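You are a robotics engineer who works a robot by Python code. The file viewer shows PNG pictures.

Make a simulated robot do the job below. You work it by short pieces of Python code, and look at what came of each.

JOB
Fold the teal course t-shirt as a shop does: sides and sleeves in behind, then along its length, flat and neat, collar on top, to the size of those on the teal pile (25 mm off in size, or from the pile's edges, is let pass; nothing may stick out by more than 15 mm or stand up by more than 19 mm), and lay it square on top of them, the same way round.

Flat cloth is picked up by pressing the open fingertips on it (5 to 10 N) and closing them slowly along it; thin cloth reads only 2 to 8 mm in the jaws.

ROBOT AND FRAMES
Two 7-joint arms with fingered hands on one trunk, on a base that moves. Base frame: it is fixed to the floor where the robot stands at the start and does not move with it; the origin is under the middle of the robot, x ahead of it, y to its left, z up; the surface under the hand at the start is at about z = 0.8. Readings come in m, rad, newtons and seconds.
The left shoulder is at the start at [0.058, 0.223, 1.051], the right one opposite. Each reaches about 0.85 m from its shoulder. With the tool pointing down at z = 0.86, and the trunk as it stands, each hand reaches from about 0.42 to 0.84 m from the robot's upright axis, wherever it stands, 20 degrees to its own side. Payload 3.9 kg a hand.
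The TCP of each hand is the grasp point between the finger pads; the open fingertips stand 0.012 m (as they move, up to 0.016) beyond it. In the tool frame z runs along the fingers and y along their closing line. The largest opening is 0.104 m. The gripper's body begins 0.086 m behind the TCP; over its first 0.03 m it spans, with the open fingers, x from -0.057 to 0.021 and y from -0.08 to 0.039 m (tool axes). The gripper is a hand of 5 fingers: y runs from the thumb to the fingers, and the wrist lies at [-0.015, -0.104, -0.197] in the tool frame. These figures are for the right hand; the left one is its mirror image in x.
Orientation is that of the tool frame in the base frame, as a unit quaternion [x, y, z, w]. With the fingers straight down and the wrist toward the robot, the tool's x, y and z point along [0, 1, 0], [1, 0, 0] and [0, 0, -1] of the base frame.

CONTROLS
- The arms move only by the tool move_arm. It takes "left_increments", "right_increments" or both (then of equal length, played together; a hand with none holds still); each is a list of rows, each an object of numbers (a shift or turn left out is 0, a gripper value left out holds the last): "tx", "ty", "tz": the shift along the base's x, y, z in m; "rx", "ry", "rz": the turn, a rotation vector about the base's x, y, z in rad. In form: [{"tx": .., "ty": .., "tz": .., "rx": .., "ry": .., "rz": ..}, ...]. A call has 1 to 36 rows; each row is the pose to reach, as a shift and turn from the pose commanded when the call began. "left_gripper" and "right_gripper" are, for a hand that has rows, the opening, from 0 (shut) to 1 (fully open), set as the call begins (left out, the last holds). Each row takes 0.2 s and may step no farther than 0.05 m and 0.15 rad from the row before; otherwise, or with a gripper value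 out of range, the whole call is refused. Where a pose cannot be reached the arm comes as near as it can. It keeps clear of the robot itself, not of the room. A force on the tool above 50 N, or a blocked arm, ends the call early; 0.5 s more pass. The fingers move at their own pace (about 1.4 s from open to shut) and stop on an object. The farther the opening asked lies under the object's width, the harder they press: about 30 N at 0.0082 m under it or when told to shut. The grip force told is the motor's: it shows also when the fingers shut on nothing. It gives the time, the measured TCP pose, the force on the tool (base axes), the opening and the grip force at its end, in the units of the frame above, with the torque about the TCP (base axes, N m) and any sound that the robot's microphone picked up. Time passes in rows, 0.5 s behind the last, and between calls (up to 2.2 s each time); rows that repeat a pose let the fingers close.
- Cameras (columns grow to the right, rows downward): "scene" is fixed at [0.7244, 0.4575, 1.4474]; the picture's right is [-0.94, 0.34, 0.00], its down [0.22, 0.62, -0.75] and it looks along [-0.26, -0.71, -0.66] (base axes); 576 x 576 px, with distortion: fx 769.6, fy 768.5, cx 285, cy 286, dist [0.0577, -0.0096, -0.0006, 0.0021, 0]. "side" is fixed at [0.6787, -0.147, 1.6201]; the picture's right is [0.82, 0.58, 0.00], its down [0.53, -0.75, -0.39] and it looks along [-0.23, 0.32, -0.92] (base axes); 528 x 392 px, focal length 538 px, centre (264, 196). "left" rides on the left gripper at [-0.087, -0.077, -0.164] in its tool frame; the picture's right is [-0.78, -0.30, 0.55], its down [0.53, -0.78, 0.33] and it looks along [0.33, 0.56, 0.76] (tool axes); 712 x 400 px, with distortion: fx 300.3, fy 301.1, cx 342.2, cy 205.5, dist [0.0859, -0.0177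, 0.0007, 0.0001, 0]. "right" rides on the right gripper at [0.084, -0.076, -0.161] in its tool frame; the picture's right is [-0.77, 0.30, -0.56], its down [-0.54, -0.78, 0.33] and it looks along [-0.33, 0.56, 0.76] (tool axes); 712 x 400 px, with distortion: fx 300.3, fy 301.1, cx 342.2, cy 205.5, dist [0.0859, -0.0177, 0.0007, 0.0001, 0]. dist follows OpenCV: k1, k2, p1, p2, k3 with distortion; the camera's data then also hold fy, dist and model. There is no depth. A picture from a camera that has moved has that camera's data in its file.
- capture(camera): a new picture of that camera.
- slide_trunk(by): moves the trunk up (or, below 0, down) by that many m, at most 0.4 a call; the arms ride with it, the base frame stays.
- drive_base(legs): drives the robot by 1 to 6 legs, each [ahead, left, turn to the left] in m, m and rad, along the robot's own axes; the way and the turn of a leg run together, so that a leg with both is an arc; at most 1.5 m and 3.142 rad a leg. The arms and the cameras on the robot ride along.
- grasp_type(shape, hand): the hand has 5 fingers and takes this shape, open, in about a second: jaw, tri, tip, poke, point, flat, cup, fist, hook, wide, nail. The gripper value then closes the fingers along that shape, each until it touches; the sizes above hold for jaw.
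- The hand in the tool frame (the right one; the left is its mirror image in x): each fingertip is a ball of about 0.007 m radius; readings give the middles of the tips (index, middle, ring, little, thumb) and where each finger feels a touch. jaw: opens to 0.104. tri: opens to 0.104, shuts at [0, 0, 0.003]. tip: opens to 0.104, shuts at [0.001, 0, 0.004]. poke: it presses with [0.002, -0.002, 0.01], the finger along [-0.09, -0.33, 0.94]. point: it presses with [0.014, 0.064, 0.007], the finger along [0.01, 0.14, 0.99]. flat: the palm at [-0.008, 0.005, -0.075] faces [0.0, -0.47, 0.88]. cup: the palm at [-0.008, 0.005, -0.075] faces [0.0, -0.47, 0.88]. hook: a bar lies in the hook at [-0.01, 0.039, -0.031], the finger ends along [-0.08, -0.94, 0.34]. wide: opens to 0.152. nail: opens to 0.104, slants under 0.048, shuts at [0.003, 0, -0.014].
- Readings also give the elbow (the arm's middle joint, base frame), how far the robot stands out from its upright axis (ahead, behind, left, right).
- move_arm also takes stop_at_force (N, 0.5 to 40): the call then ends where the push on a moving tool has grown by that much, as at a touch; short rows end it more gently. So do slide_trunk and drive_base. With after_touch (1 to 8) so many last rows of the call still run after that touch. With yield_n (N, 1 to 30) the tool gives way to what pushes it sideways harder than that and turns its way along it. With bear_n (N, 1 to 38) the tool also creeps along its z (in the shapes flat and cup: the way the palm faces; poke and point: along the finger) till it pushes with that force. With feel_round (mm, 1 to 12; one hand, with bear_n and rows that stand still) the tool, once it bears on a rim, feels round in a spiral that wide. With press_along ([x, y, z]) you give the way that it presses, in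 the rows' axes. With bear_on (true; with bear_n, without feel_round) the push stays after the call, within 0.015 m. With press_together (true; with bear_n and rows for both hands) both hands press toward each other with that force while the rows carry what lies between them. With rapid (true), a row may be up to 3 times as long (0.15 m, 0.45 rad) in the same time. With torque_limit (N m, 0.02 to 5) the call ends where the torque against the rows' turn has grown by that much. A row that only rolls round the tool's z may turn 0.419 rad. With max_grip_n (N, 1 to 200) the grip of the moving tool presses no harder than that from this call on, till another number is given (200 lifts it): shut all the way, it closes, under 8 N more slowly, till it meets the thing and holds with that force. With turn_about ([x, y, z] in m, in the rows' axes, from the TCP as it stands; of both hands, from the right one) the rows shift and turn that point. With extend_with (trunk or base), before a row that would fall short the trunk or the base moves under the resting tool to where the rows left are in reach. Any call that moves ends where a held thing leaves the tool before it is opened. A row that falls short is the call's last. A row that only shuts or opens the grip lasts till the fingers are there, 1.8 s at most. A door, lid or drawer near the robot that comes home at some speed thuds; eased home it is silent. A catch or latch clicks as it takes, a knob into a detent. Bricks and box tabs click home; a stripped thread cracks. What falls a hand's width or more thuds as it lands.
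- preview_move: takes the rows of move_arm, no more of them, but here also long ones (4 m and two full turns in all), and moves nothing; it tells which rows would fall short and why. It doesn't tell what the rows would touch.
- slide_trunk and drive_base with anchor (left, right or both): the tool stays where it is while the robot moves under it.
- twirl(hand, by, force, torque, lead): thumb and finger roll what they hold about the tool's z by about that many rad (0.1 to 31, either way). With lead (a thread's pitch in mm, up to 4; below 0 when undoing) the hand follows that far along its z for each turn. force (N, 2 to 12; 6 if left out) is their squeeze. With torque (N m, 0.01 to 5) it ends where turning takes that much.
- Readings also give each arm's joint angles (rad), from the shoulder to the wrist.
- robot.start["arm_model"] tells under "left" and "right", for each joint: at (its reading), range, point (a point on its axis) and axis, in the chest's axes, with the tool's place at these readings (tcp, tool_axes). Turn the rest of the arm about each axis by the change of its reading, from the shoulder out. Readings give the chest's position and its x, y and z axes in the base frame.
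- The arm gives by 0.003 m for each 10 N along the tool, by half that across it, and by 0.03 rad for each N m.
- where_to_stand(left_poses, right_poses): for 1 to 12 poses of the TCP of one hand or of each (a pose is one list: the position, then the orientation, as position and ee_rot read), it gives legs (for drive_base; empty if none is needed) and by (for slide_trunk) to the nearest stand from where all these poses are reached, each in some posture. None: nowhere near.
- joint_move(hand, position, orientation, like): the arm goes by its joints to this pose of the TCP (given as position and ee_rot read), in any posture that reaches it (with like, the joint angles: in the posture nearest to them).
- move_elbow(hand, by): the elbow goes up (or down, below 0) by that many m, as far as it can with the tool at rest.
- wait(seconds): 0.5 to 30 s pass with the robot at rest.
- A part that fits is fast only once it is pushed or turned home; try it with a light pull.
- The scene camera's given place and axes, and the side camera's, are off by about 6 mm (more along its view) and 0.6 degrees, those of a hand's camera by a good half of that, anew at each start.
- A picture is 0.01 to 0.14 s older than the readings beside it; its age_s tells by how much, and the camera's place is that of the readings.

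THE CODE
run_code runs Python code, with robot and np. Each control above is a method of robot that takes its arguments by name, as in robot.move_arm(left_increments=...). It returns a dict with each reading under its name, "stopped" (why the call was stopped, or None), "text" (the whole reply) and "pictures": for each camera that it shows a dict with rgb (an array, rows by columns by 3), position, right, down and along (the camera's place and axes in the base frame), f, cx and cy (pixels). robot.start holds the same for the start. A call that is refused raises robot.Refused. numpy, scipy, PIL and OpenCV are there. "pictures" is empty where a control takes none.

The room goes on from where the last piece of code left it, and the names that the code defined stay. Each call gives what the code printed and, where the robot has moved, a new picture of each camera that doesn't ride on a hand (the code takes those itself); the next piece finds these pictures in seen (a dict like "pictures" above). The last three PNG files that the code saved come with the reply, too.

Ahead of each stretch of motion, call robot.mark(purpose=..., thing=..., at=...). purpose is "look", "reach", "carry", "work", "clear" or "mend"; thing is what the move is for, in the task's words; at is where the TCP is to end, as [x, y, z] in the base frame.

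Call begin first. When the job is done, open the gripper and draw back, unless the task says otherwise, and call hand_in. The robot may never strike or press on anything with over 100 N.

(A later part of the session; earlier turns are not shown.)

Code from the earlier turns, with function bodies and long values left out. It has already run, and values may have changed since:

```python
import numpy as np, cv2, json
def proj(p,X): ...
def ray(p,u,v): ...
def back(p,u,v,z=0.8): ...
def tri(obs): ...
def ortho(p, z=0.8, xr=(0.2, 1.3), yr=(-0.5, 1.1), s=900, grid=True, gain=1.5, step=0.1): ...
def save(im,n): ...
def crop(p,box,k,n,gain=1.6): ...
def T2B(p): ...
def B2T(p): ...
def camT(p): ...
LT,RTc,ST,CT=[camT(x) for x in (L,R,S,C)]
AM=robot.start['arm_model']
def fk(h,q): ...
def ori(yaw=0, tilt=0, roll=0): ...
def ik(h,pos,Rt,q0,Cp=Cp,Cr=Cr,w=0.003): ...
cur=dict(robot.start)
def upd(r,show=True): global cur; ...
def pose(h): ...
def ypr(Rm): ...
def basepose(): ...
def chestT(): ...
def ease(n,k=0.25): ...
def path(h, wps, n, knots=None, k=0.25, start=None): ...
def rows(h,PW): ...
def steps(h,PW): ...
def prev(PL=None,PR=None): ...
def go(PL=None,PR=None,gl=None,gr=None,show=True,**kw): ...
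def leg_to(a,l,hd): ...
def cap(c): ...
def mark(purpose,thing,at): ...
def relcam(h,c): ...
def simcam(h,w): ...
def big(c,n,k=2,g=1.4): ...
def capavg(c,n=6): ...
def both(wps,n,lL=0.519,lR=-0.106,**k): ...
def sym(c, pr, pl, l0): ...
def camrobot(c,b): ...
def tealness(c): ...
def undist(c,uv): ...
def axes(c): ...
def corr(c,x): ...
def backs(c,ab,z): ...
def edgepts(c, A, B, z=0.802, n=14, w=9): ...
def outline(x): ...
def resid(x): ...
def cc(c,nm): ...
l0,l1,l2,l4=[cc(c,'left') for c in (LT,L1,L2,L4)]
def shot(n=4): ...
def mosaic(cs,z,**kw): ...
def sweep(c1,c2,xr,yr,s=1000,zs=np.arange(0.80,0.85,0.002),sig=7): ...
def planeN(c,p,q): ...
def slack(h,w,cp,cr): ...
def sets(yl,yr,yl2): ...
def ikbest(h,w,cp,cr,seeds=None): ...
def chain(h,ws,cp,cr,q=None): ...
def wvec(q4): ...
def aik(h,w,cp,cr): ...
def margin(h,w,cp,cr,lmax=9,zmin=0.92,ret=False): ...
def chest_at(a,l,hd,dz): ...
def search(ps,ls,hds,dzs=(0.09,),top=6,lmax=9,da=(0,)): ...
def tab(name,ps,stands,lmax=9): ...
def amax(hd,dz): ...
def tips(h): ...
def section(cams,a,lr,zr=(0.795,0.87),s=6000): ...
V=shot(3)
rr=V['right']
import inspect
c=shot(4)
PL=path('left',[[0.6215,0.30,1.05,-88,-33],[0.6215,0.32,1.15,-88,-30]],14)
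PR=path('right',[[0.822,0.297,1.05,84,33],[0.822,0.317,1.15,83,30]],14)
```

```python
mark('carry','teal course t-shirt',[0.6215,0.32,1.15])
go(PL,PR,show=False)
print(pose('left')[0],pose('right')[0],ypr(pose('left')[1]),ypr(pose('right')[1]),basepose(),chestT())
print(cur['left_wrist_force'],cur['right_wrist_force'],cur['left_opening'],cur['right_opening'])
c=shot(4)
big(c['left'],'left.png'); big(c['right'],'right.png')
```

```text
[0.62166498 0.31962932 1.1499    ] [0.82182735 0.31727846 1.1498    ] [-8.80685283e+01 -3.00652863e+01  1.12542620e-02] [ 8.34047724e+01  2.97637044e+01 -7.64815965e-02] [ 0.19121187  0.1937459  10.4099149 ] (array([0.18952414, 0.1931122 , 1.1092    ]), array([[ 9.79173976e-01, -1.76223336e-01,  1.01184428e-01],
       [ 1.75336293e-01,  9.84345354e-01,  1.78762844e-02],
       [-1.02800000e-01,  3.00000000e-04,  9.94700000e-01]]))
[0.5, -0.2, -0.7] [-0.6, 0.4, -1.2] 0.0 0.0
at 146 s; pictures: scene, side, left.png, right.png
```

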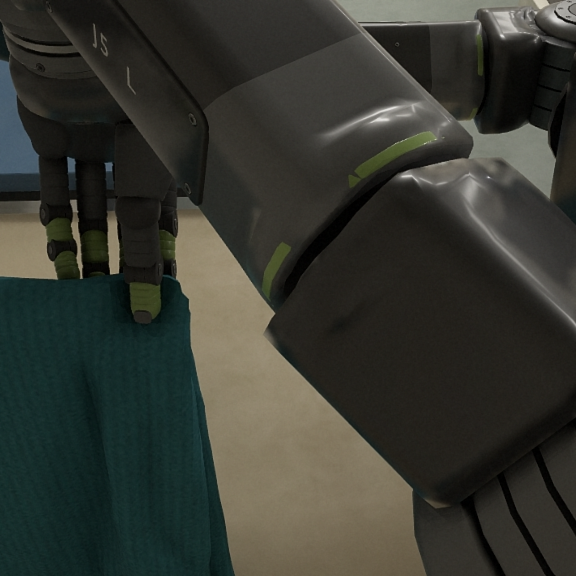

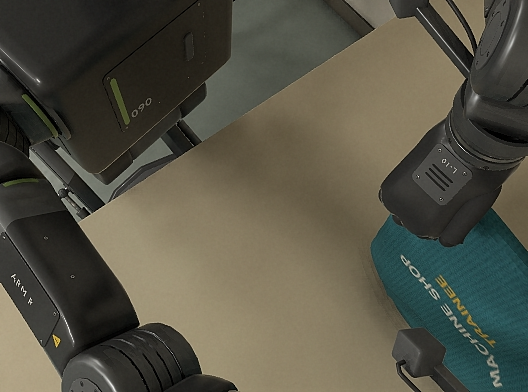

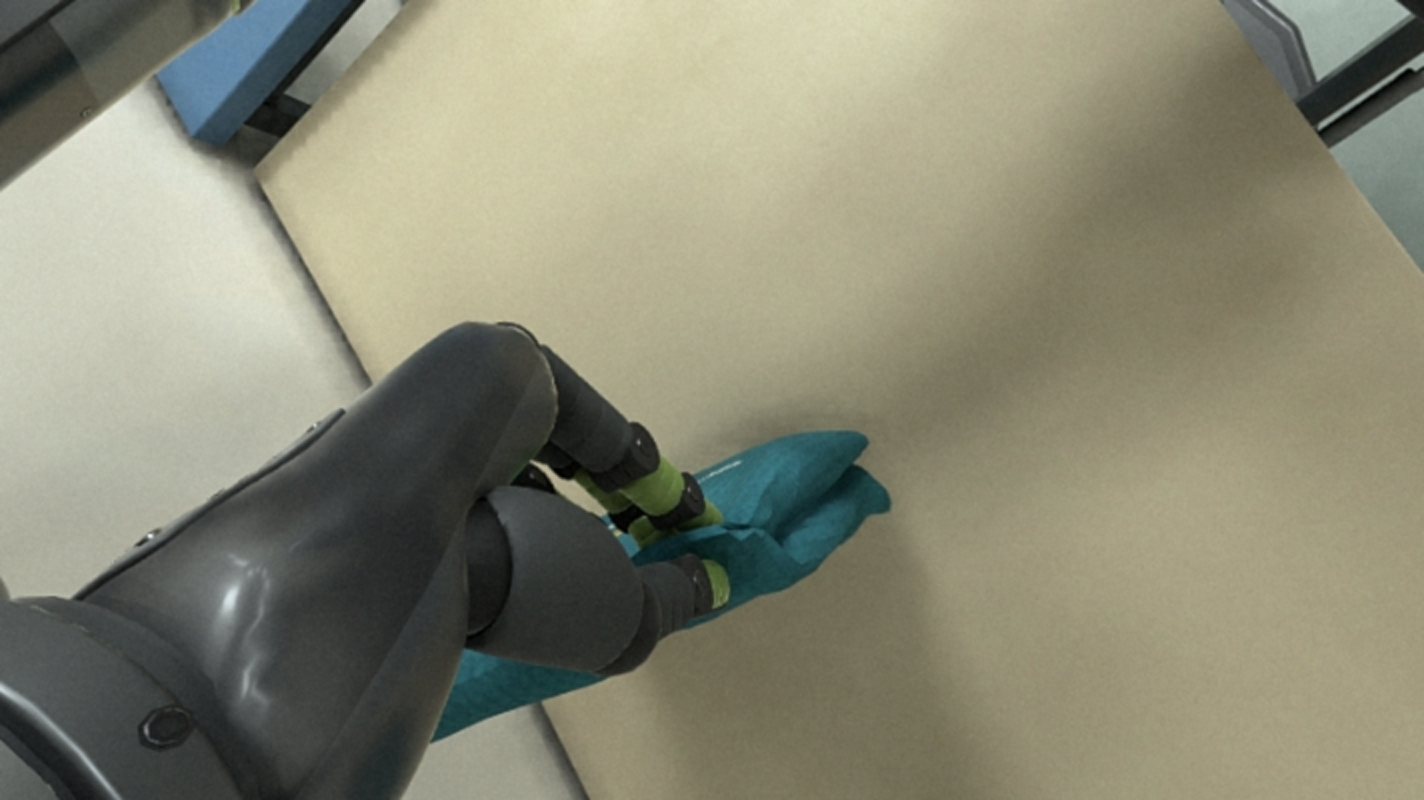

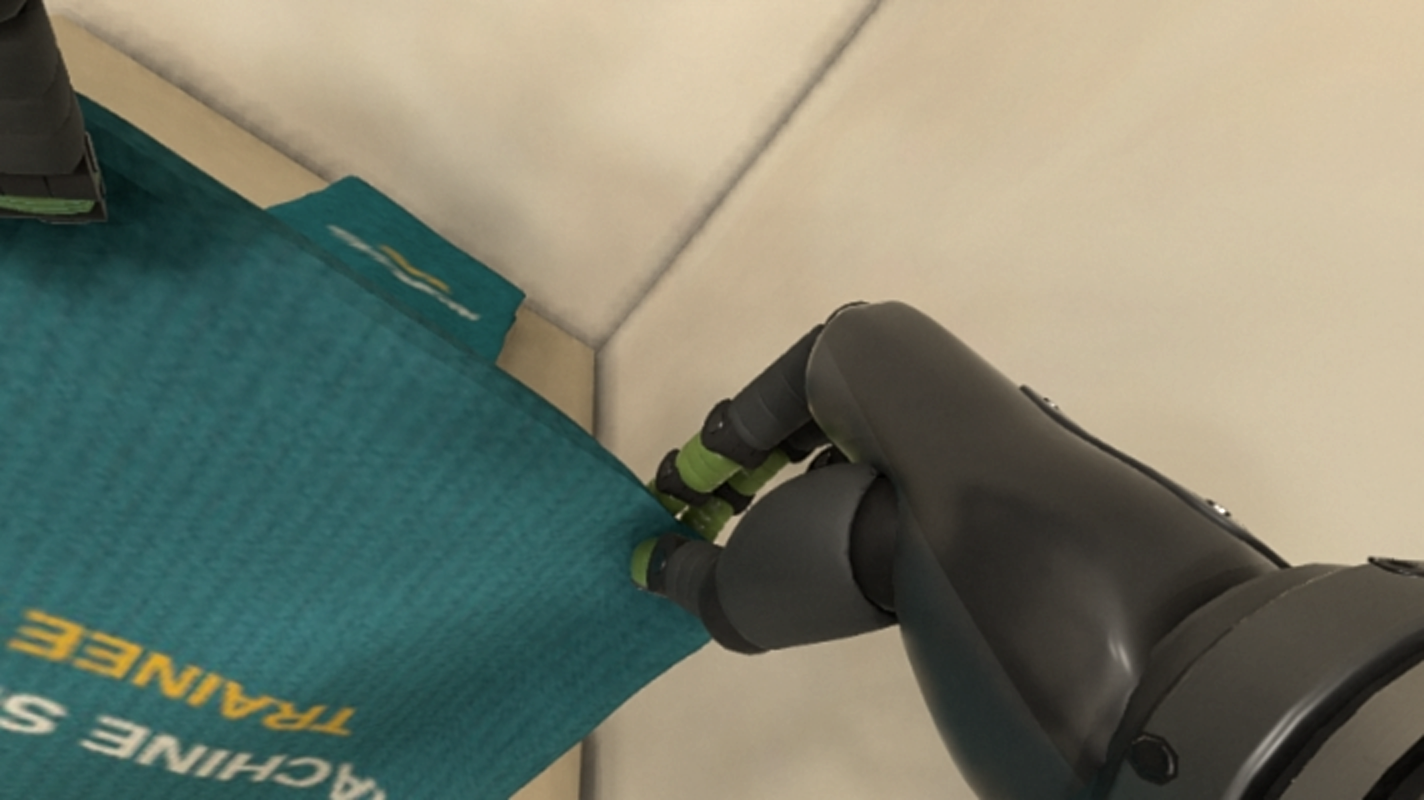

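```python
print(cur['text'][:1400])
U=np.array([0.084,0.996]);U/=np.linalg.norm(U);V=np.array([U[1],-U[0]])
O=np.array([0.696,0.7515])
def hands(s,h,off=-0.0025,sp=0.2):
    m=O+U*s+V*off
    return np.r_[m-V*sp/2,0.855+h],np.r_[m+V*sp/2,0.855+h]
SH=[(-0.04,0.355),(0.0,0.325),(0.06,0.295),(0.127,0.245),(0.21,0.17),(0.28,0.09),(0.322,0.04)]
import time,itertools
def bestori(h,p,cp,cr,yaws,tilts,lmax=1.09):
    b=(-9,None)
    for y in yaws:
        for t in tilts:
            m=margin(h,list(p)+[y,t,0],cp,cr,lmax)
            if m>b[0]: b=(m,(y,t))
    return b
t0=time.time()
for (hd,l,dz) in [(35,0.74,0.09),(35,0.70,0.09),(30,0.72,0.09),(25,0.72,0.09),(25,0.68,0.12),(20,0.66,0.12),(30,0.70,0.12),(35,0.70,0.12)]:
    a=amax(hd,dz);cp,cr=chest_at(a,l,hd,dz)
    oL=[];oR=[]
    for s,h in SH:
        pl,pr=hands(s,h)
        m,o=bestori('left',pl,cp,cr,(-100,-90,-80),(-45,-35,-25,-15));oL.append((round(float(m),2),o))
        m,o=bestori('right',pr,cp,cr,(72,80,88),(10,20,30,40));oR.append((round(float(m),2),o))
    print(hd,l,dz,round(a,3));print('  L',oL);print('  R',oR)
print(time.time()-t0)
```

```text
time_s: 145.3
left_position: [0.6888, 0.1191, 1.1499]
left_ee_rot: [0.957, -0.13, 0.035, -0.257]
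left_wrist_force: [0.5, -0.2, -0.7]
left_torque: [-0.02, 0.11, -0.02]
left_opening: 0.0
left_grasp_force: 29.9
left_shape: jaw
left_fingertips: [[-0.006, 0.0032, 0.0039], [0.0099, 0.003, 0.0045], [0.0283, 0.0006, 0.0012], [0.0424, 0.0006, -0.0122], [-0.0002, -0.0139, 0.004]]
left_joint angles: [2.166, 0.243, -1.449, 1.26, 2.046, -1.827, -0.572]
left_elbow: [0.591, 0.368, 1.261]
right_position: [0.8791, 0.057, 1.1498]
right_ee_rot: [0.201, 0.945, 0.251, 0.054]
right_wrist_force: [-0.6, 0.4, -1.2]
right_torque: [0.08, -0.04, -0.03]
right_opening: 0.0
right_grasp_force: 30.1
right_shape: jaw
right_fingertips: [[0.0073, 0.005, 0.005], [-0.0115, 0.0057, 0.0049], [-0.0282, 0.0017, 0.0012], [-0.042, 0.0019, -0.0122], [0.0004, -0.0132, 0.0039]]
right_joint angles: [1.655, 0.195, -0.731, 0.857, 1.714, -1.26, -0.7]
right_elbow: [0.562, -0.189, 1.115]
left joints allow a turn about the tool's z of: [0.698, -2.793]
right joints allow a turn about the tool's z of: [2.443, -0.349]
trunk travel left (down, up): [-0.224, 0.167]
robot x, y, heading: [0.2404, 0.1277, -0.122]
stands out: [0.7, 0.4, 0.35, 0.35]
chest position: [0.2386, 0.1276, 1.1092]
chest axes: [[0.9868, -0.1255, -0.1028], [0.1262, 0.992, 0.0003], [0.1019, -0.0132, 0.9947]]
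35 0.74 0.09 0.141
  L [(-1.02, (-80, -15)), (-0.22, (-80, -15)), (0.02, (-80, -15)), (0.19, (-80, -15)), (0.21, (-80, -25)), (0.2, (-90, -45)), (0.2, (-100, -45))]
  R [(0.68, (72, 40)), (0.7, (72, 40)), (0.7, (72, 40)), (0.69, (72, 40)), (0.61, (72, 40)), (0.48, (72, 40)), (0.35, (72, 40))]
35 0.7 0.09 0.141
  L [(-1.01, (-80, -15)), (-0.07, (-80, -15)), (0.1, (-80, -15)), (0.25, (-80, -15)), (0.26, (-80, -25)), (0.28, (-100, -45)), (0.27, (-100, -45))]
  R [(0.69, (72, 40)), (0.7, (72, 40)), (0.69, (72, 40)), (0.66, (72, 40)), (0.57, (72, 40)), (0.41, (72, 40)), (0.25, (72, 40))]
30 0.72 0.09 0.149
  L [(-0.08, (-80, -15)), (0.09, (-80, -15)), (0.24, (-80, -15)), (0.3, (-100, -15)), (0.3, (-100, -35)), (0.26, (-80, -45)), (0.21, (-80, -45))]
  R [(0.67, (72, 40)), (0.69, (72, 40)), (0.68, (72, 40)), (0.65, (72, 40)), (0.56, (72, 40)), (0.41, (72, 40)), (0.24, (72, 40))]
25 0.72 0.09 0.158
  L [(0.11, (-80, -15)), (0.25, (-80, -15)), (0.35, (-90, -15)), (0.35, (-100, -35)), (0.33, (-80, -45)), (0.19, (-80, -45)), (0.12, (-80, -45))]
  R [(0.66, (72, 40)), (0.67, (72, 40)), (0.66, (72, 40)), (0.63, (72, 40)), (0.53, (72, 40)), (0.36, (72, 40)), (0.16, (72, 40))]
25 0.68 0.12 0.158
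  L [(0.24, (-80, -15)), (0.36, (-80, -15)), (0.42, (-90, -15)), (0.43, (-90, -35)), (0.39, (-80, -45)), (0.26, (-80, -45)), (0.23, (-80, -45))]
  R [(0.66, (72, 40)), (0.66, (72, 40)), (0.63, (72, 40)), (0.57, (72, 40)), (0.43, (72, 40)), (0.16, (72, 40)), (-1.03, (72, 40))]
20 0.66 0.12 0.168
  L [(0.44, (-80, -15)), (0.49, (-80, -15)), (0.48, (-80, -25)), (0.5, (-100, -45)), (0.33, (-80, -45)), (0.21, (-80, -45)), (0.21, (-100, -15))]
  R [(0.63, (72, 40)), (0.63, (72, 40)), (0.59, (72, 40)), (0.52, (72, 40)), (0.35, (72, 40)), (-1.01, (72, 40)), (-1.05, (72, 40))]
30 0.7 0.12 0.149
  L [(0.03, (-80, -15)), (0.16, (-80, -15)), (0.29, (-80, -15)), (0.34, (-90, -15)), (0.34, (-90, -35)), (0.31, (-90, -45)), (0.27, (-90, -45))]
  R [(0.68, (72, 40)), (0.68, (72, 40)), (0.66, (72, 40)), (0.62, (72, 40)), (0.5, (72, 40)), (0.29, (72, 40)), (-1.01, (72, 40))]
35 0.7 0.12 0.141
  L [(-1.0, (-80, -15)), (-0.03, (-80, -15)), (0.12, (-80, -15)), (0.25, (-80, -15)), (0.24, (-80, -15)), (0.29, (-100, -45)), (0.2, (-100, -45))]
  R [(0.69, (72, 40)), (0.7, (72, 40)), (0.69, (72, 40)), (0.64, (72, 40)), (0.53, (72, 40)), (0.35, (72, 40)), (0.11, (72, 40))]
1.2079761028289795
at 146 s; pictures: none, as the robot has not moved
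```

```python
crop(c['side'],(340,170,528,392),5,'s.png',1.4)
crop(c['left'],(300,180,480,320),7,'l.png',1.3)
print(tips('left'),tips('right'))
for k in ('left','right','side','scene'): print(k,{kk:np.round(v,3) for kk,v in c[k].items() if kk in('position','along')})
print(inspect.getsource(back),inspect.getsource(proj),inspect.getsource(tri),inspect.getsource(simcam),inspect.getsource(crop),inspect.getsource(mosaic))
```

```text
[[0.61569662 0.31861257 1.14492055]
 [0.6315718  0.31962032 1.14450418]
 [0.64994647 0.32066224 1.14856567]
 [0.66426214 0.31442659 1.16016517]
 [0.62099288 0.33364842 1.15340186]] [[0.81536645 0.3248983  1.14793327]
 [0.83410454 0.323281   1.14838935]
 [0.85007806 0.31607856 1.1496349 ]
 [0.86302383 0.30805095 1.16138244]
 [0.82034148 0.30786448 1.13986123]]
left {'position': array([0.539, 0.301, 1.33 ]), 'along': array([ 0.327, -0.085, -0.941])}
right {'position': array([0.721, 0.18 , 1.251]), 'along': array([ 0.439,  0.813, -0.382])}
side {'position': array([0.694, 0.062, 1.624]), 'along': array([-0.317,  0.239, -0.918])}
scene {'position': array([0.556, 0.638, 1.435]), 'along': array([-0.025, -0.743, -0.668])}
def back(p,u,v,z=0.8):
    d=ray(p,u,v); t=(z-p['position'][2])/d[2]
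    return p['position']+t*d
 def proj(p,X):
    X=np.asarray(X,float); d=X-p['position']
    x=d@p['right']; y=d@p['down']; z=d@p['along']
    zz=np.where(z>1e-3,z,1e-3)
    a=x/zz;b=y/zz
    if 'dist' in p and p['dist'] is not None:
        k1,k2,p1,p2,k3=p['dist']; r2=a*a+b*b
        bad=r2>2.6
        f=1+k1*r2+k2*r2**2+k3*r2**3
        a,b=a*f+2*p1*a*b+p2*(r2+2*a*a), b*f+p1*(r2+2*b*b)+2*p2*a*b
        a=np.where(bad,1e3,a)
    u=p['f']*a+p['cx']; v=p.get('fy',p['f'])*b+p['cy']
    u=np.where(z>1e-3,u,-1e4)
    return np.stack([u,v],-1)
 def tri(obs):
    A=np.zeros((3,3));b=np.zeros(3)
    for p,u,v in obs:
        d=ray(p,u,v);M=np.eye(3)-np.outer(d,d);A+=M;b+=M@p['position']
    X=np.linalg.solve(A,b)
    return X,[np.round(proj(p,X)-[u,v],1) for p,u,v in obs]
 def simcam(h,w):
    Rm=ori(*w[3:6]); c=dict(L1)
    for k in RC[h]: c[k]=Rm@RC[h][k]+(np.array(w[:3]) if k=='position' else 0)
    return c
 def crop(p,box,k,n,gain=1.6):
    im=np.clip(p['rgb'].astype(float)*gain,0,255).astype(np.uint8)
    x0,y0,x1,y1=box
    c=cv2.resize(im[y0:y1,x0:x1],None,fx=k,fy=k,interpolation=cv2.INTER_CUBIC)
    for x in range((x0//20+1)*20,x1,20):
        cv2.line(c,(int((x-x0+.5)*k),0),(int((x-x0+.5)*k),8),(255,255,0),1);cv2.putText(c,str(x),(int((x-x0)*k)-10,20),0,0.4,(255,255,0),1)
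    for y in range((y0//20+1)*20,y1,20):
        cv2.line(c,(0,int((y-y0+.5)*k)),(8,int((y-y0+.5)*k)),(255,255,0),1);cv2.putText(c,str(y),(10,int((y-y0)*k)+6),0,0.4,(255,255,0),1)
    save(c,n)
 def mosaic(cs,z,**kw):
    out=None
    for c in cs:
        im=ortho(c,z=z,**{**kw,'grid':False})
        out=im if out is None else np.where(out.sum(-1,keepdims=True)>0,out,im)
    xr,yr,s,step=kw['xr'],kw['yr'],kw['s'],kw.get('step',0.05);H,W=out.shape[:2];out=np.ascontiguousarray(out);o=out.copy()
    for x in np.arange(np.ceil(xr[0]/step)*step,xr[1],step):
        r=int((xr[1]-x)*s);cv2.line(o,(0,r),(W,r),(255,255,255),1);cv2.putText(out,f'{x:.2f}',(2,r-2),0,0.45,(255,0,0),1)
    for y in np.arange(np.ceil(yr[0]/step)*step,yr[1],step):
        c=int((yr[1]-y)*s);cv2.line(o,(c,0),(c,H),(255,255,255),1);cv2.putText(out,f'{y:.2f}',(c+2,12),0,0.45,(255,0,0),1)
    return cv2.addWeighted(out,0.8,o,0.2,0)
at 146 s; pictures: s.png, l.png
```

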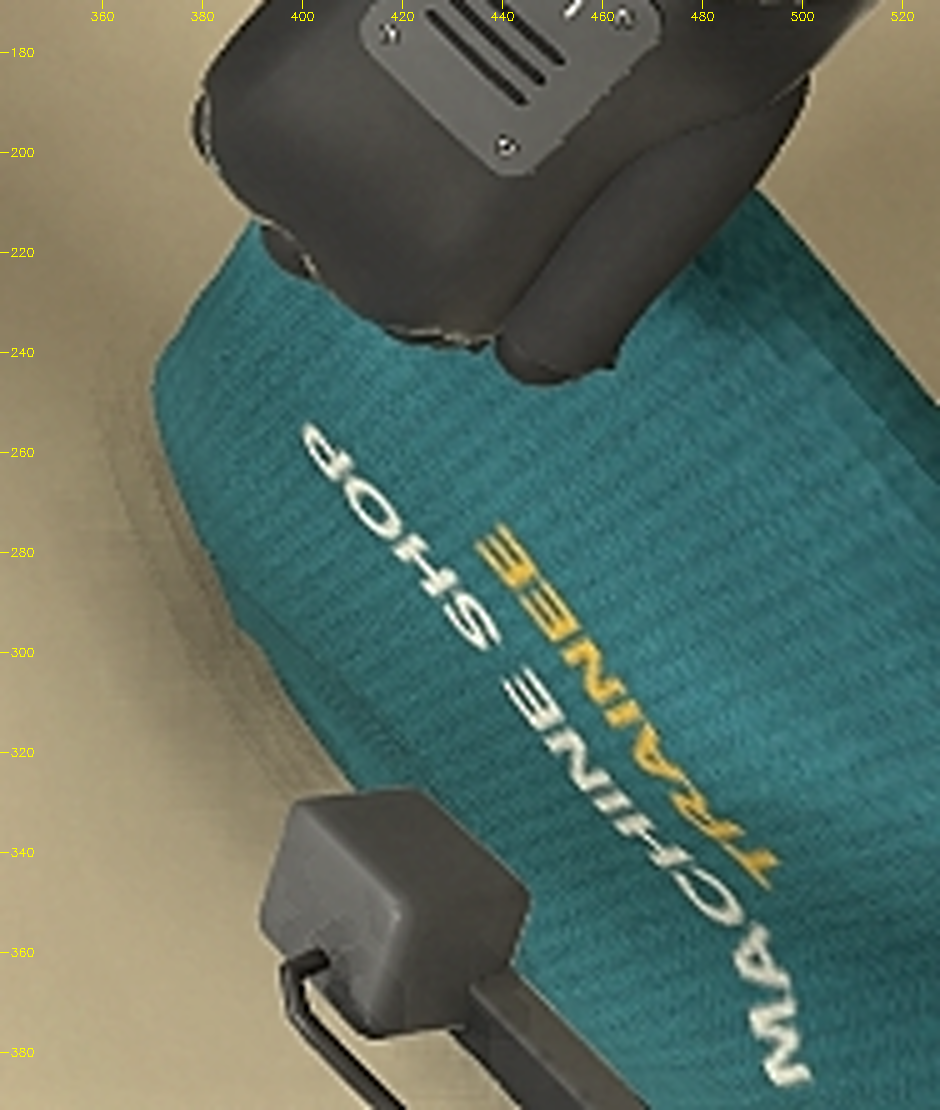

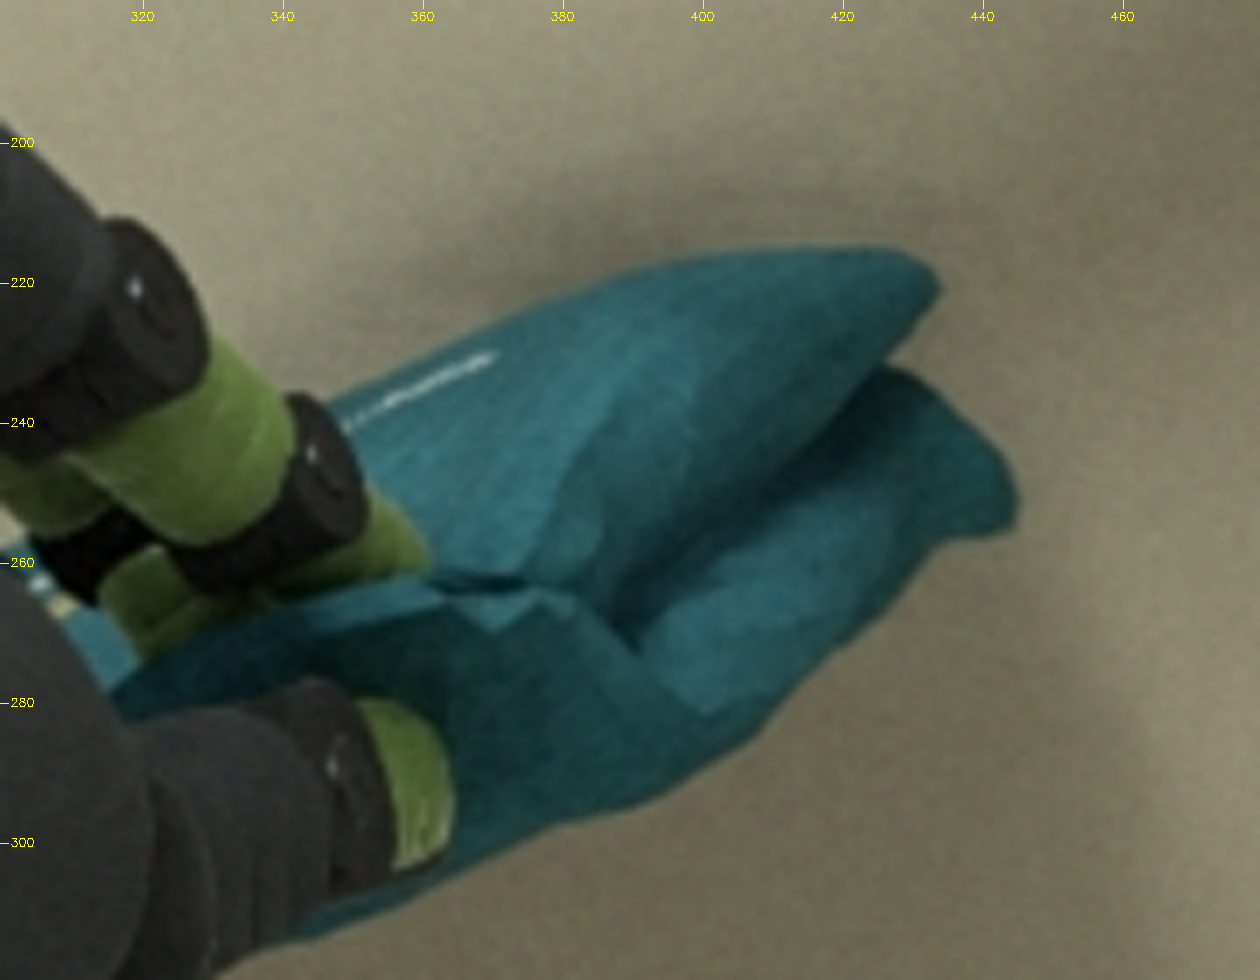

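```python
print(tri([(c['left'],434,220.5),(c['side'],370.5,245)]))
print(tri([(c['left'],370,230),(c['side'],401,255)]))
for z in (0.84,0.86,0.88): print(z,back(c['left'],434,220.5,z),back(c['left'],445,252,z))
def layposes(SHp,tl=(-22,-42),tr=(28,36),yl=-87,yr=78):
    L=[];R=[]
    for s,h in SHp:
        f=np.clip(s/0.3,0,1); pl,pr=hands(s,h)
        L.append(np.r_[pl,yl,tl[0]+f*(tl[1]-tl[0]),0]);R.append(np.r_[pr,yr,tr[0]+f*(tr[1]-tr[0]),0])
    return np.array(L),np.array(R)
SH2=[(-0.04,0.36),(0.0,0.33),(0.06,0.298),(0.127,0.248),(0.21,0.173),(0.28,0.093),(0.322,0.045),(0.365,0.043)]
for tl,tr,yl,yr in [((-22,-42),(28,36),-87,78),((-18,-40),(28,36),-85,76),((-18,-35),(28,30),-85,76)]:
    L,R=layposes(SH2,tl,tr,yl,yr)
    ps=[('left',w) for w in L]+[('right',w) for w in R]
    print(tl,tr,yl,yr); search(ps,np.arange(0.68,0.80,0.02),(20,23,26,29,32),dzs=(0.06,0.075,0.09,0.105),lmax=1.09,top=5)
```

```text
(array([0.58808023, 0.3507671 , 0.83368809]), [array([ 0.8, -2.5]), array([2.7, 0.3])])
(array([0.64005338, 0.31086806, 0.99564888]), [array([ 0.2, -0.9]), array([0.9, 0. ])])
0.84 [0.59042184 0.35295235 0.84      ] [0.60160241 0.40321024 0.84      ]
0.86 [0.58831509 0.35082555 0.86      ] [0.59903952 0.39903303 0.86      ]
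0.88 [0.58620834 0.34869876 0.88      ] [0.59647662 0.39485582 0.88      ]
(-22, -42) (28, 36) -87 78
   -0.118 0.075 20 0.168 0.78 [-0.12, 0.11, 0.26, 0.23, 0.17, 0.03, -0.05, -0.08, 0.52, 0.55, 0.57, 0.56, 0.51, 0.39, 0.25, 0.0]
   -0.216 0.06 20 0.168 0.78 [-0.22, 0.09, 0.25, 0.22, 0.16, 0.04, -0.04, -0.1, 0.51, 0.54, 0.57, 0.57, 0.52, 0.41, 0.29, 0.13]
   -1.005 0.06 20 0.168 0.76 [-0.05, 0.15, 0.3, 0.26, 0.17, 0.06, -0.03, -0.08, 0.51, 0.55, 0.56, 0.56, 0.5, 0.38, 0.24, -1.01]
   -1.005 0.09 23 0.162 0.78 [-1.01, 0.02, 0.18, 0.26, 0.19, 0.08, -0.01, -0.03, 0.53, 0.56, 0.58, 0.57, 0.51, 0.38, 0.24, -1.0]
   -1.006 0.075 23 0.162 0.76 [-0.2, 0.07, 0.22, 0.29, 0.19, 0.08, 0.01, -0.05, 0.53, 0.56, 0.58, 0.57, 0.51, 0.38, 0.23, -1.01]
(-18, -40) (28, 36) -85 76
   -0.061 0.075 23 0.162 0.76 [-0.06, 0.13, 0.27, 0.25, 0.17, 0.06, -0.0, -0.04, 0.55, 0.58, 0.59, 0.59, 0.52, 0.4, 0.26, 0.04]
   -0.078 0.075 20 0.168 0.78 [-0.02, 0.17, 0.28, 0.2, 0.15, 0.02, -0.07, -0.08, 0.53, 0.57, 0.58, 0.58, 0.53, 0.41, 0.28, 0.1]
   -0.088 0.06 20 0.168 0.76 [0.04, 0.21, 0.32, 0.21, 0.15, 0.04, -0.04, -0.09, 0.53, 0.56, 0.58, 0.58, 0.52, 0.4, 0.27, 0.06]
   -0.109 0.06 23 0.162 0.76 [-0.11, 0.12, 0.26, 0.24, 0.18, 0.05, -0.01, -0.07, 0.54, 0.57, 0.59, 0.59, 0.54, 0.42, 0.3, 0.14]
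   -0.111 0.06 20 0.168 0.78 [-0.05, 0.15, 0.28, 0.19, 0.14, 0.03, -0.06, -0.11, 0.53, 0.56, 0.58, 0.59, 0.54, 0.43, 0.32, 0.17]
(-18, -35) (28, 30) -85 76
   -0.103 0.075 20 0.168 0.78 [-0.02, 0.17, 0.29, 0.18, 0.11, -0.02, -0.1, -0.1, 0.53, 0.57, 0.58, 0.57, 0.51, 0.39, 0.26, 0.04]
   -0.109 0.06 23 0.162 0.76 [-0.11, 0.12, 0.27, 0.22, 0.14, 0.02, -0.05, -0.08, 0.54, 0.57, 0.59, 0.58, 0.52, 0.41, 0.28, 0.09]
   -0.112 0.06 20 0.168 0.78 [-0.05, 0.15, 0.28, 0.17, 0.1, -0.01, -0.1, -0.11, 0.53, 0.56, 0.58, 0.58, 0.52, 0.41, 0.3, 0.13]
   -0.121 0.09 23 0.162 0.78 [-0.12, 0.08, 0.23, 0.21, 0.14, 0.03, -0.05, -0.05, 0.55, 0.58, 0.59, 0.58, 0.52, 0.39, 0.25, 0.01]
   -0.178 0.075 23 0.162 0.78 [-0.18, 0.07, 0.23, 0.21, 0.13, 0.02, -0.05, -0.07, 0.54, 0.58, 0.59, 0.59, 0.53, 0.42, 0.29, 0.13]
at 146 s; pictures: none, as the robot has not moved
```

```python
L,R=layposes(SH2,(-28,-38),(30,30),-90,80)
def tabl(st,L,R):
    cp,cr=chest_at(*st)
    print(np.round(st,3),'L',[round(float(margin('left',list(w),cp,cr,1.09)),2) for w in L],'R',[round(float(margin('right',list(w),cp,cr,1.09)),2) for w in R])
for st in [(0.19,0.56,10.4,0.11),(0.19,0.59,10.4,0.11),(0.19,0.59,10.4,0.09),(0.178,0.56,15,0.11),(0.168,0.52,20,0.11),(0.168,0.65,20,0.11),(0.158,0.70,25,0.11),(0.141,0.76,35,0.11),(0.141,0.76,35,0.09),(0.141,0.74,35,0.07),(0.134,0.76,40,0.09),(0.134,0.78,40,0.11)]:
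    tabl(st,L,R)
for tl,tr,yl,yr in [((-28,-38),(30,30),-90,80),((-28,-42),(30,36),-88,78),((-28,-35),(30,25),-90,80)]:
    L,R=layposes(SH2,tl,tr,yl,yr)
    ps=[('left',w) for w in L[4:]]+[('right',w) for w in R[4:]]
    print(tl,tr,yl,yr); search(ps,np.arange(0.68,0.84,0.02),(26,30,35,40,45),dzs=(0.06,0.09,0.11),lmax=1.09,top=5)
```

```text
[ 0.19  0.56 10.4   0.11] L [0.41, 0.46, 0.48, 0.41, 0.29, 0.23, 0.26, 0.37] R [0.4, 0.37, 0.26, -1.01, -1.06, -1.11, -1.15, -1.18]
[ 0.19  0.59 10.4   0.11] L [0.44, 0.48, 0.5, 0.36, 0.22, 0.14, 0.2, 0.3] R [0.43, 0.41, 0.33, 0.16, -1.04, -1.09, -1.13, -1.16]
[ 0.19  0.59 10.4   0.09] L [0.38, 0.44, 0.49, 0.37, 0.21, 0.13, 0.21, 0.29] R [0.43, 0.41, 0.34, 0.19, -1.03, -1.09, -1.12, -1.15]
[ 0.178  0.56  15.     0.11 ] L [0.41, 0.45, 0.49, 0.5, 0.38, 0.3, 0.3, 0.34] R [0.42, 0.39, 0.3, 0.08, -1.05, -1.11, -1.14, -1.18]
[ 0.168  0.52  20.     0.11 ] L [0.37, 0.42, 0.45, 0.48, 0.44, 0.35, 0.23, -1.01] R [0.41, 0.37, 0.26, -1.01, -1.06, -1.12, -1.16, -1.2]
[ 0.168  0.65  20.     0.11 ] L [0.29, 0.4, 0.49, 0.44, 0.28, 0.18, 0.14, 0.15] R [0.51, 0.51, 0.47, 0.39, 0.18, -1.04, -1.08, -1.11]
[ 0.158  0.7   25.     0.11 ] L [-0.03, 0.13, 0.28, 0.39, 0.29, 0.17, 0.12, 0.13] R [0.55, 0.56, 0.54, 0.49, 0.36, 0.05, -1.04, -1.06]
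[ 0.141  0.76  35.     0.11 ] L [-1.05, -1.03, -1.01, -0.05, 0.13, 0.17, 0.17, 0.1] R [0.57, 0.6, 0.61, 0.59, 0.52, 0.38, 0.23, -1.01]
[ 0.141  0.76  35.     0.09 ] L [-1.05, -1.03, -1.01, -0.05, 0.14, 0.16, 0.16, 0.15] R [0.56, 0.6, 0.61, 0.6, 0.54, 0.42, 0.29, 0.13]
[ 0.141  0.74  35.     0.07 ] L [-1.05, -1.03, -1.01, -0.01, 0.18, 0.19, 0.19, 0.18] R [0.56, 0.59, 0.6, 0.6, 0.54, 0.42, 0.3, 0.13]
[ 0.134  0.76  40.     0.09 ] L [-1.07, -1.05, -1.03, -1.01, -0.08, 0.0, -1.0, -1.01] R [0.58, 0.61, 0.63, 0.62, 0.57, 0.46, 0.35, 0.23]
[ 0.134  0.78  40.     0.11 ] L [-1.07, -1.05, -1.03, -1.01, -0.13, -0.06, -1.01, -1.02] R [0.57, 0.61, 0.63, 0.62, 0.57, 0.45, 0.34, 0.22]
(-28, -38) (30, 30) -90 80
   0.158 0.06 35 0.141 0.74 [0.18, 0.2, 0.17, 0.16, 0.54, 0.43, 0.32, 0.17]
   0.131 0.09 35 0.141 0.76 [0.14, 0.16, 0.16, 0.15, 0.54, 0.42, 0.29, 0.13]
   0.12 0.06 35 0.141 0.76 [0.14, 0.16, 0.12, 0.12, 0.56, 0.46, 0.36, 0.24]
   0.102 0.09 35 0.141 0.78 [0.1, 0.12, 0.12, 0.12, 0.56, 0.45, 0.33, 0.21]
   0.096 0.11 35 0.141 0.78 [0.1, 0.13, 0.13, 0.12, 0.54, 0.41, 0.28, 0.12]
(-28, -42) (30, 36) -88 78
   0.159 0.06 35 0.141 0.72 [0.19, 0.23, 0.22, 0.19, 0.56, 0.44, 0.31, 0.16]
   0.157 0.06 35 0.141 0.74 [0.16, 0.19, 0.18, 0.17, 0.58, 0.47, 0.36, 0.23]
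   0.121 0.06 35 0.141 0.76 [0.12, 0.16, 0.15, 0.13, 0.59, 0.5, 0.4, 0.29]
   0.116 0.09 35 0.141 0.76 [0.12, 0.16, 0.16, 0.16, 0.57, 0.45, 0.33, 0.2]
   0.107 0.09 35 0.141 0.74 [0.15, 0.2, 0.2, 0.15, 0.55, 0.42, 0.28, 0.11]
(-28, -35) (30, 25) -90 80
   0.127 0.06 35 0.141 0.74 [0.19, 0.19, 0.15, 0.16, 0.53, 0.42, 0.3, 0.13]
   0.114 0.09 35 0.141 0.78 [0.12, 0.12, 0.11, 0.11, 0.55, 0.43, 0.32, 0.18]
   0.108 0.06 35 0.141 0.76 [0.16, 0.16, 0.11, 0.12, 0.55, 0.45, 0.34, 0.21]
   0.085 0.09 35 0.141 0.76 [0.15, 0.16, 0.15, 0.15, 0.53, 0.4, 0.27, 0.09]
   0.082 0.11 35 0.141 0.78 [0.11, 0.13, 0.12, 0.12, 0.53, 0.4, 0.27, 0.08]
at 146 s; pictures: none, as the robot has not moved
```

```python
print(np.round(AM['left']['range'],2))
def fam(h,w,st):
    cp,cr=chest_at(*st); s=aik(h,list(w),cp,cr)
    if s is None: print('  none');return
    Q,el=s; rg=np.array(AM[h]['range']); m=np.minimum(Q-rg[:,0],rg[:,1]-Q); j=m.argmin(1); m=m.min(1)
    ok=np.where(m>0.0)[0]
    for i in ok[::max(1,len(ok)//8)]: print('   ',round(m[i],2),'j',j[i]+1,np.round(el[i],3),np.round(Q[i],2))
L,R=layposes(SH2,(-22,-40),(30,34),-86,79)
for i,st in [(0,(0.19,0.59,10.4,0.11)),(3,(0.19,0.59,10.4,0.11)),(3,(0.141,0.75,35,0.11)),(4,(0.141,0.75,35,0.08)),(6,(0.141,0.75,35,0.08)),(7,(0.141,0.75,35,0.08))]:
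    print(i,st,np.round(L[i],3)); fam('left',L[i],st)
print(B2T(cur['left_elbow']))
```

```text
[[-1.15  2.97]
 [-0.4   2.57]
 [-2.57  2.57]
 [ 0.03  2.51]
 [-2.86  2.86]
 [-2.01  2.01]
 [-3.    3.  ]]
0 (0.19, 0.59, 10.4, 0.11) [  0.591   0.72    1.215 -86.    -22.      0.   ]
    0.01 j 6 [0.464 0.936 1.249] [ 1.82  0.26 -0.99  1.36  1.81 -2.   -0.41]
    0.1 j 6 [0.453 0.947 1.27 ] [ 1.9   0.3  -1.12  1.36  1.9  -1.91 -0.44]
    0.18 j 6 [0.441 0.954 1.291] [ 1.98  0.34 -1.26  1.36  2.   -1.83 -0.47]
    0.26 j 6 [0.428 0.957 1.313] [ 2.07  0.36 -1.4   1.36  2.1  -1.75 -0.52]
    0.34 j 6 [0.414 0.957 1.334] [ 2.16  0.36 -1.54  1.36  2.19 -1.67 -0.57]
    0.41 j 6 [0.401 0.954 1.356] [ 2.25  0.36 -1.68  1.36  2.3  -1.6  -0.62]
    0.46 j 5 [0.387 0.947 1.376] [ 2.34  0.35 -1.82  1.36  2.4  -1.53 -0.69]
    0.35 j 5 [0.374 0.937 1.395] [ 2.43  0.32 -1.96  1.36  2.51 -1.48 -0.76]
    0.23 j 5 [0.361 0.923 1.413] [ 2.51  0.28 -2.1   1.36  2.63 -1.43 -0.84]
    0.12 j 5 [0.348 0.907 1.428] [ 2.58  0.23 -2.23  1.36  2.75 -1.39 -0.92]
3 (0.19, 0.59, 10.4, 0.11) [  0.605   0.887   1.103 -86.    -29.62    0.   ]
    0.02 j 6 [0.407 1.039 1.179] [ 1.61  0.63 -1.06  1.54  1.65 -1.99 -0.74]
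    0.12 j 6 [0.397 1.047 1.205] [ 1.71  0.67 -1.23  1.54  1.74 -1.89 -0.76]
    0.22 j 6 [0.388 1.051 1.231] [ 1.83  0.7  -1.41  1.54  1.83 -1.79 -0.78]
    0.31 j 6 [0.378 1.051 1.258] [ 1.95  0.7  -1.59  1.54  1.92 -1.7  -0.81]
    0.4 j 6 [0.37  1.047 1.285] [ 2.07  0.69 -1.77  1.54  2.02 -1.6  -0.85]
    0.49 j 6 [0.362 1.039 1.311] [ 2.19  0.67 -1.95  1.54  2.12 -1.51 -0.9 ]
    0.45 j 3 [0.355 1.027 1.336] [ 2.29  0.62 -2.12  1.54  2.22 -1.43 -0.95]
    0.29 j 3 [0.349 1.012 1.359] [ 2.39  0.57 -2.27  1.54  2.33 -1.35 -1.02]
    0.15 j 3 [0.344 0.994 1.381] [ 2.46  0.51 -2.41  1.54  2.44 -1.29 -1.09]
    0.02 j 3 [0.341 0.973 1.4  ] [ 2.53  0.43 -2.55  1.54  2.57 -1.23 -1.18]
3 (0.141, 0.75, 35, 0.11) [  0.605   0.887   1.103 -86.    -29.62    0.   ]
    0.0 j 2 [0.343 0.985 1.261] [ 1.92 -0.4  -1.5   0.6   1.89 -1.71 -1.06]
    0.0 j 2 [0.341 0.984 1.266] [ 1.94 -0.4  -1.56  0.6   1.96 -1.69 -1.07]
    0.0 j 2 [0.34  0.983 1.271] [ 1.96 -0.4  -1.62  0.6   2.03 -1.67 -1.08]
4 (0.141, 0.75, 35, 0.08) [  0.612   0.969   1.028 -86.    -34.6     0.   ]
    0.01 j 6 [0.359 1.018 1.131] [ 1.58 -0.36 -0.82  0.75  0.95 -2.   -1.16]
    0.08 j 6 [0.357 1.03  1.146] [ 1.64 -0.31 -1.    0.75  1.16 -1.93 -1.12]
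    0.12 j 2 [0.353 1.039 1.164] [ 1.71 -0.28 -1.17  0.75  1.37 -1.85 -1.1 ]
    0.15 j 2 [0.35  1.043 1.184] [ 1.78 -0.26 -1.35  0.75  1.56 -1.78 -1.09]
    0.15 j 2 [0.346 1.044 1.204] [ 1.86 -0.25 -1.53  0.75  1.75 -1.7  -1.09]
    0.15 j 2 [0.342 1.04  1.223] [ 1.93 -0.25 -1.7   0.75  1.95 -1.62 -1.12]
    0.14 j 2 [0.338 1.032 1.241] [ 2.01 -0.27 -1.88  0.75  2.14 -1.55 -1.15]
    0.11 j 2 [0.335 1.021 1.258] [ 2.08 -0.3  -2.06  0.75  2.34 -1.49 -1.2 ]
    0.07 j 2 [0.332 1.006 1.272] [ 2.14 -0.34 -2.23  0.75  2.54 -1.44 -1.26]
    0.02 j 2 [0.33  0.989 1.282] [ 2.2  -0.39 -2.41  0.75  2.74 -1.4  -1.33]
6 (0.141, 0.75, 35, 0.08) [  0.621   1.081   0.9   -86.    -40.      0.   ]
    0.0 j 2 [0.348 1.004 1.042] [ 1.26 -0.4  -0.29  0.68  0.07 -1.89 -1.62]
    0.08 j 2 [0.345 1.027 1.048] [ 1.29 -0.32 -0.54  0.68  0.36 -1.87 -1.52]
    0.15 j 2 [0.342 1.048 1.06 ] [ 1.35 -0.25 -0.79  0.68  0.65 -1.82 -1.43]
    0.21 j 2 [0.34  1.064 1.078] [ 1.42 -0.19 -1.03  0.68  0.92 -1.75 -1.36]
    0.24 j 2 [0.339 1.075 1.099] [ 1.51 -0.16 -1.28  0.68  1.19 -1.67 -1.31]
    0.26 j 2 [0.339 1.08  1.123] [ 1.6  -0.14 -1.54  0.68  1.46 -1.58 -1.29]
    0.25 j 2 [0.34  1.078 1.146] [ 1.69 -0.15 -1.79  0.68  1.72 -1.48 -1.29]
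    0.22 j 2 [0.342 1.069 1.169] [ 1.77 -0.18 -2.04  0.68  1.99 -1.39 -1.32]
    0.17 j 2 [0.345 1.055 1.188] [ 1.85 -0.23 -2.29  0.68  2.26 -1.31 -1.37]
    0.03 j 3 [0.348 1.036 1.203] [ 1.91 -0.3  -2.54  0.68  2.54 -1.24 -1.44]
7 (0.141, 0.75, 35, 0.08) [  0.625   1.124   0.898 -86.    -40.      0.   ]
    0.0 j 2 [0.352 1.013 1.063] [ 1.33 -0.4  -0.07  0.53 -0.12 -1.8  -1.74]
    0.07 j 2 [0.348 1.03  1.064] [ 1.34 -0.33 -0.33  0.53  0.17 -1.8  -1.66]
    0.14 j 2 [0.345 1.046 1.07 ] [ 1.38 -0.27 -0.59  0.53  0.46 -1.78 -1.59]
    0.19 j 2 [0.342 1.06  1.081] [ 1.42 -0.21 -0.85  0.53  0.74 -1.74 -1.52]
    0.23 j 2 [0.341 1.071 1.095] [ 1.48 -0.17 -1.11  0.53  1.01 -1.68 -1.47]
    0.25 j 2 [0.34  1.077 1.112] [ 1.55 -0.15 -1.37  0.53  1.28 -1.61 -1.44]
    0.26 j 2 [0.34  1.079 1.129] [ 1.62 -0.15 -1.63  0.53  1.55 -1.53 -1.43]
    0.24 j 2 [0.341 1.076 1.147] [ 1.69 -0.16 -1.89  0.53  1.82 -1.46 -1.44]
    0.21 j 2 [0.343 1.068 1.162] [ 1.76 -0.19 -2.15  0.53  2.1  -1.39 -1.47]
    0.16 j 3 [0.346 1.057 1.175] [ 1.81 -0.23 -2.4   0.53  2.37 -1.33 -1.52]
[0.45390902 0.52789355 1.261     ]
at 146 s; pictures: none, as the robot has not moved
```

```python
hs=lambda s: np.interp(s,[-0.08,-0.04,0.0,0.06,0.127,0.21,0.28,0.322,0.365],[0.375,0.355,0.33,0.298,0.248,0.173,0.093,0.045,0.043])
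def W2(s,tl,yl,tr,yr):
    pl,pr=hands(s,hs(s)); return list(pl)+[yl,tl,0],list(pr)+[yr,tr,0]
for dz in (0.065,0.08,0.095,0.11):
    print('dz',dz)
    for hd1,l1 in ((10.4,0.55),(10.4,0.57)):
        cp,cr=chest_at(0.19,l1,hd1,dz); out=[]
        for s,tl,yl,tr,yr in [(-0.07,-28,-88,30,82),(-0.03,-24,-86,32,80),(0.03,-18,-84,35,78),(0.08,-15,-82,38,76),(0.10,-15,-82,38,76),(0.12,-15,-82,38,76)]:
            a,b=W2(s,tl,yl,tr,yr); out.append((s,round(float(margin('left',a,cp,cr,1.09)),2),round(float(margin('right',b,cp,cr)),2)))
        print(' st1',l1,out)
    for s0 in (0.08,0.11):
        ps=[]
        for s,tl,yl,tr,yr in [(s0,-15,-82,38,76),(0.21,-30,-85,36,77),(0.28,-40,-86,36,77),(0.322,-42,-86,36,77),(0.36,-42,-86,36,77)]:
            a,b=W2(s,tl,yl,tr,yr); ps+=[('left',a),('right',b)]
        print(' st2 from',s0); search(ps,np.arange(0.70,0.80,0.01),(26,28,30,32,34,36),dzs=(dz,),lmax=1.095,top=2)
```

```text
dz 0.065
 st1 0.55 [(-0.07, 0.33, 0.38), (-0.03, 0.37, 0.4), (0.03, 0.43, 0.38), (0.08, 0.4, 0.35), (0.1, 0.39, 0.31), (0.12, 0.36, 0.26)]
 st1 0.57 [(-0.07, 0.32, 0.4), (-0.03, 0.37, 0.42), (0.03, 0.44, 0.41), (0.08, 0.36, 0.39), (0.1, 0.34, 0.35), (0.12, 0.31, 0.31)]
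 st2 from 0.08
   0.145 0.065 32 0.146 0.73 [0.18, 0.65, 0.26, 0.56, 0.24, 0.43, 0.18, 0.3, 0.14, 0.17]
   0.124 0.065 34 0.143 0.72 [0.12, 0.66, 0.27, 0.56, 0.25, 0.43, 0.24, 0.3, 0.21, 0.16]
 st2 from 0.11
   0.183 0.065 34 0.143 0.73 [0.18, 0.66, 0.25, 0.57, 0.23, 0.45, 0.22, 0.33, 0.2, 0.2]
   0.165 0.065 34 0.143 0.74 [0.16, 0.66, 0.23, 0.58, 0.21, 0.46, 0.2, 0.35, 0.17, 0.24]
dz 0.08
 st1 0.55 [(-0.07, 0.35, 0.39), (-0.03, 0.4, 0.4), (0.03, 0.46, 0.38), (0.08, 0.42, 0.34), (0.1, 0.38, 0.3), (0.12, 0.35, 0.24)]
 st1 0.57 [(-0.07, 0.36, 0.41), (-0.03, 0.4, 0.42), (0.03, 0.47, 0.41), (0.08, 0.37, 0.38), (0.1, 0.33, 0.34), (0.12, 0.3, 0.3)]
 st2 from 0.08
   0.145 0.08 32 0.146 0.74 [0.17, 0.65, 0.25, 0.55, 0.23, 0.42, 0.17, 0.29, 0.16, 0.14]
   0.132 0.08 32 0.146 0.75 [0.15, 0.66, 0.23, 0.56, 0.22, 0.44, 0.17, 0.31, 0.13, 0.19]
 st2 from 0.11
   0.172 0.08 34 0.143 0.74 [0.17, 0.66, 0.23, 0.57, 0.21, 0.44, 0.2, 0.31, 0.21, 0.18]
   0.153 0.08 34 0.143 0.75 [0.15, 0.66, 0.21, 0.58, 0.2, 0.45, 0.18, 0.33, 0.18, 0.22]
dz 0.095
 st1 0.55 [(-0.07, 0.38, 0.39), (-0.03, 0.44, 0.4), (0.03, 0.49, 0.37), (0.08, 0.41, 0.33), (0.1, 0.38, 0.28), (0.12, 0.35, 0.23)]
 st1 0.57 [(-0.07, 0.38, 0.41), (-0.03, 0.44, 0.42), (0.03, 0.46, 0.4), (0.08, 0.36, 0.37), (0.1, 0.32, 0.33), (0.12, 0.29, 0.28)]
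 st2 from 0.08
   0.135 0.095 32 0.146 0.76 [0.13, 0.65, 0.21, 0.56, 0.19, 0.43, 0.16, 0.29, 0.16, 0.16]
   0.117 0.095 30 0.149 0.76 [0.2, 0.65, 0.23, 0.55, 0.18, 0.41, 0.12, 0.27, 0.12, 0.12]
 st2 from 0.11
   0.16 0.095 32 0.146 0.76 [0.21, 0.65, 0.21, 0.56, 0.19, 0.43, 0.16, 0.29, 0.16, 0.16]
   0.158 0.095 34 0.143 0.75 [0.16, 0.65, 0.21, 0.56, 0.2, 0.43, 0.2, 0.29, 0.18, 0.16]
dz 0.11
 st1 0.55 [(-0.07, 0.42, 0.4), (-0.03, 0.45, 0.4), (0.03, 0.51, 0.37), (0.08, 0.4, 0.32), (0.1, 0.37, 0.27), (0.12, 0.34, 0.2)]
 st1 0.57 [(-0.07, 0.41, 0.41), (-0.03, 0.47, 0.42), (0.03, 0.47, 0.4), (0.08, 0.37, 0.36), (0.1, 0.32, 0.32), (0.12, 0.29, 0.26)]
 st2 from 0.08
   0.126 0.11 30 0.149 0.78 [0.16, 0.65, 0.19, 0.55, 0.17, 0.41, 0.13, 0.27, 0.14, 0.13]
   0.118 0.11 32 0.146 0.77 [0.12, 0.65, 0.19, 0.55, 0.17, 0.41, 0.19, 0.27, 0.17, 0.13]
 st2 from 0.11
   0.156 0.11 32 0.146 0.78 [0.17, 0.65, 0.18, 0.56, 0.16, 0.43, 0.16, 0.29, 0.16, 0.17]
   0.139 0.11 32 0.146 0.79 [0.15, 0.65, 0.15, 0.57, 0.14, 0.44, 0.14, 0.31, 0.14, 0.2]
at 146 s; pictures: none, as the robot has not moved
```

```python
mark('carry','teal course t-shirt',[0.6215,0.32,1.21])
upd(robot.slide_trunk(by=0.06),False)
print(pose('left')[0],pose('right')[0],ypr(pose('left')[1]),ypr(pose('right')[1]),basepose(),chestT()[0],B2T(cur['left_elbow']),cur['stopped'])
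c=shot(4)
crop(c['side'],(340,150,528,392),4,'s.png',1.4)
crop(c['left'],(280,160,480,340),6,'l.png',1.3)
big(c['right'],'right.png')
```

```text
[0.62279159 0.32071595 1.2081    ] [0.82313338 0.31779254 1.2081    ] [-88.10253879 -30.05036246  -0.11544613] [8.32876829e+01 2.94891743e+01 2.10522885e-02] [ 0.19121187  0.1937459  10.4099149 ] [0.17385477 0.19061201 1.1696    ] [0.46621336 0.50869451 1.275     ] None
at 149 s; pictures: scene, side, s.png, l.png, right.png
```

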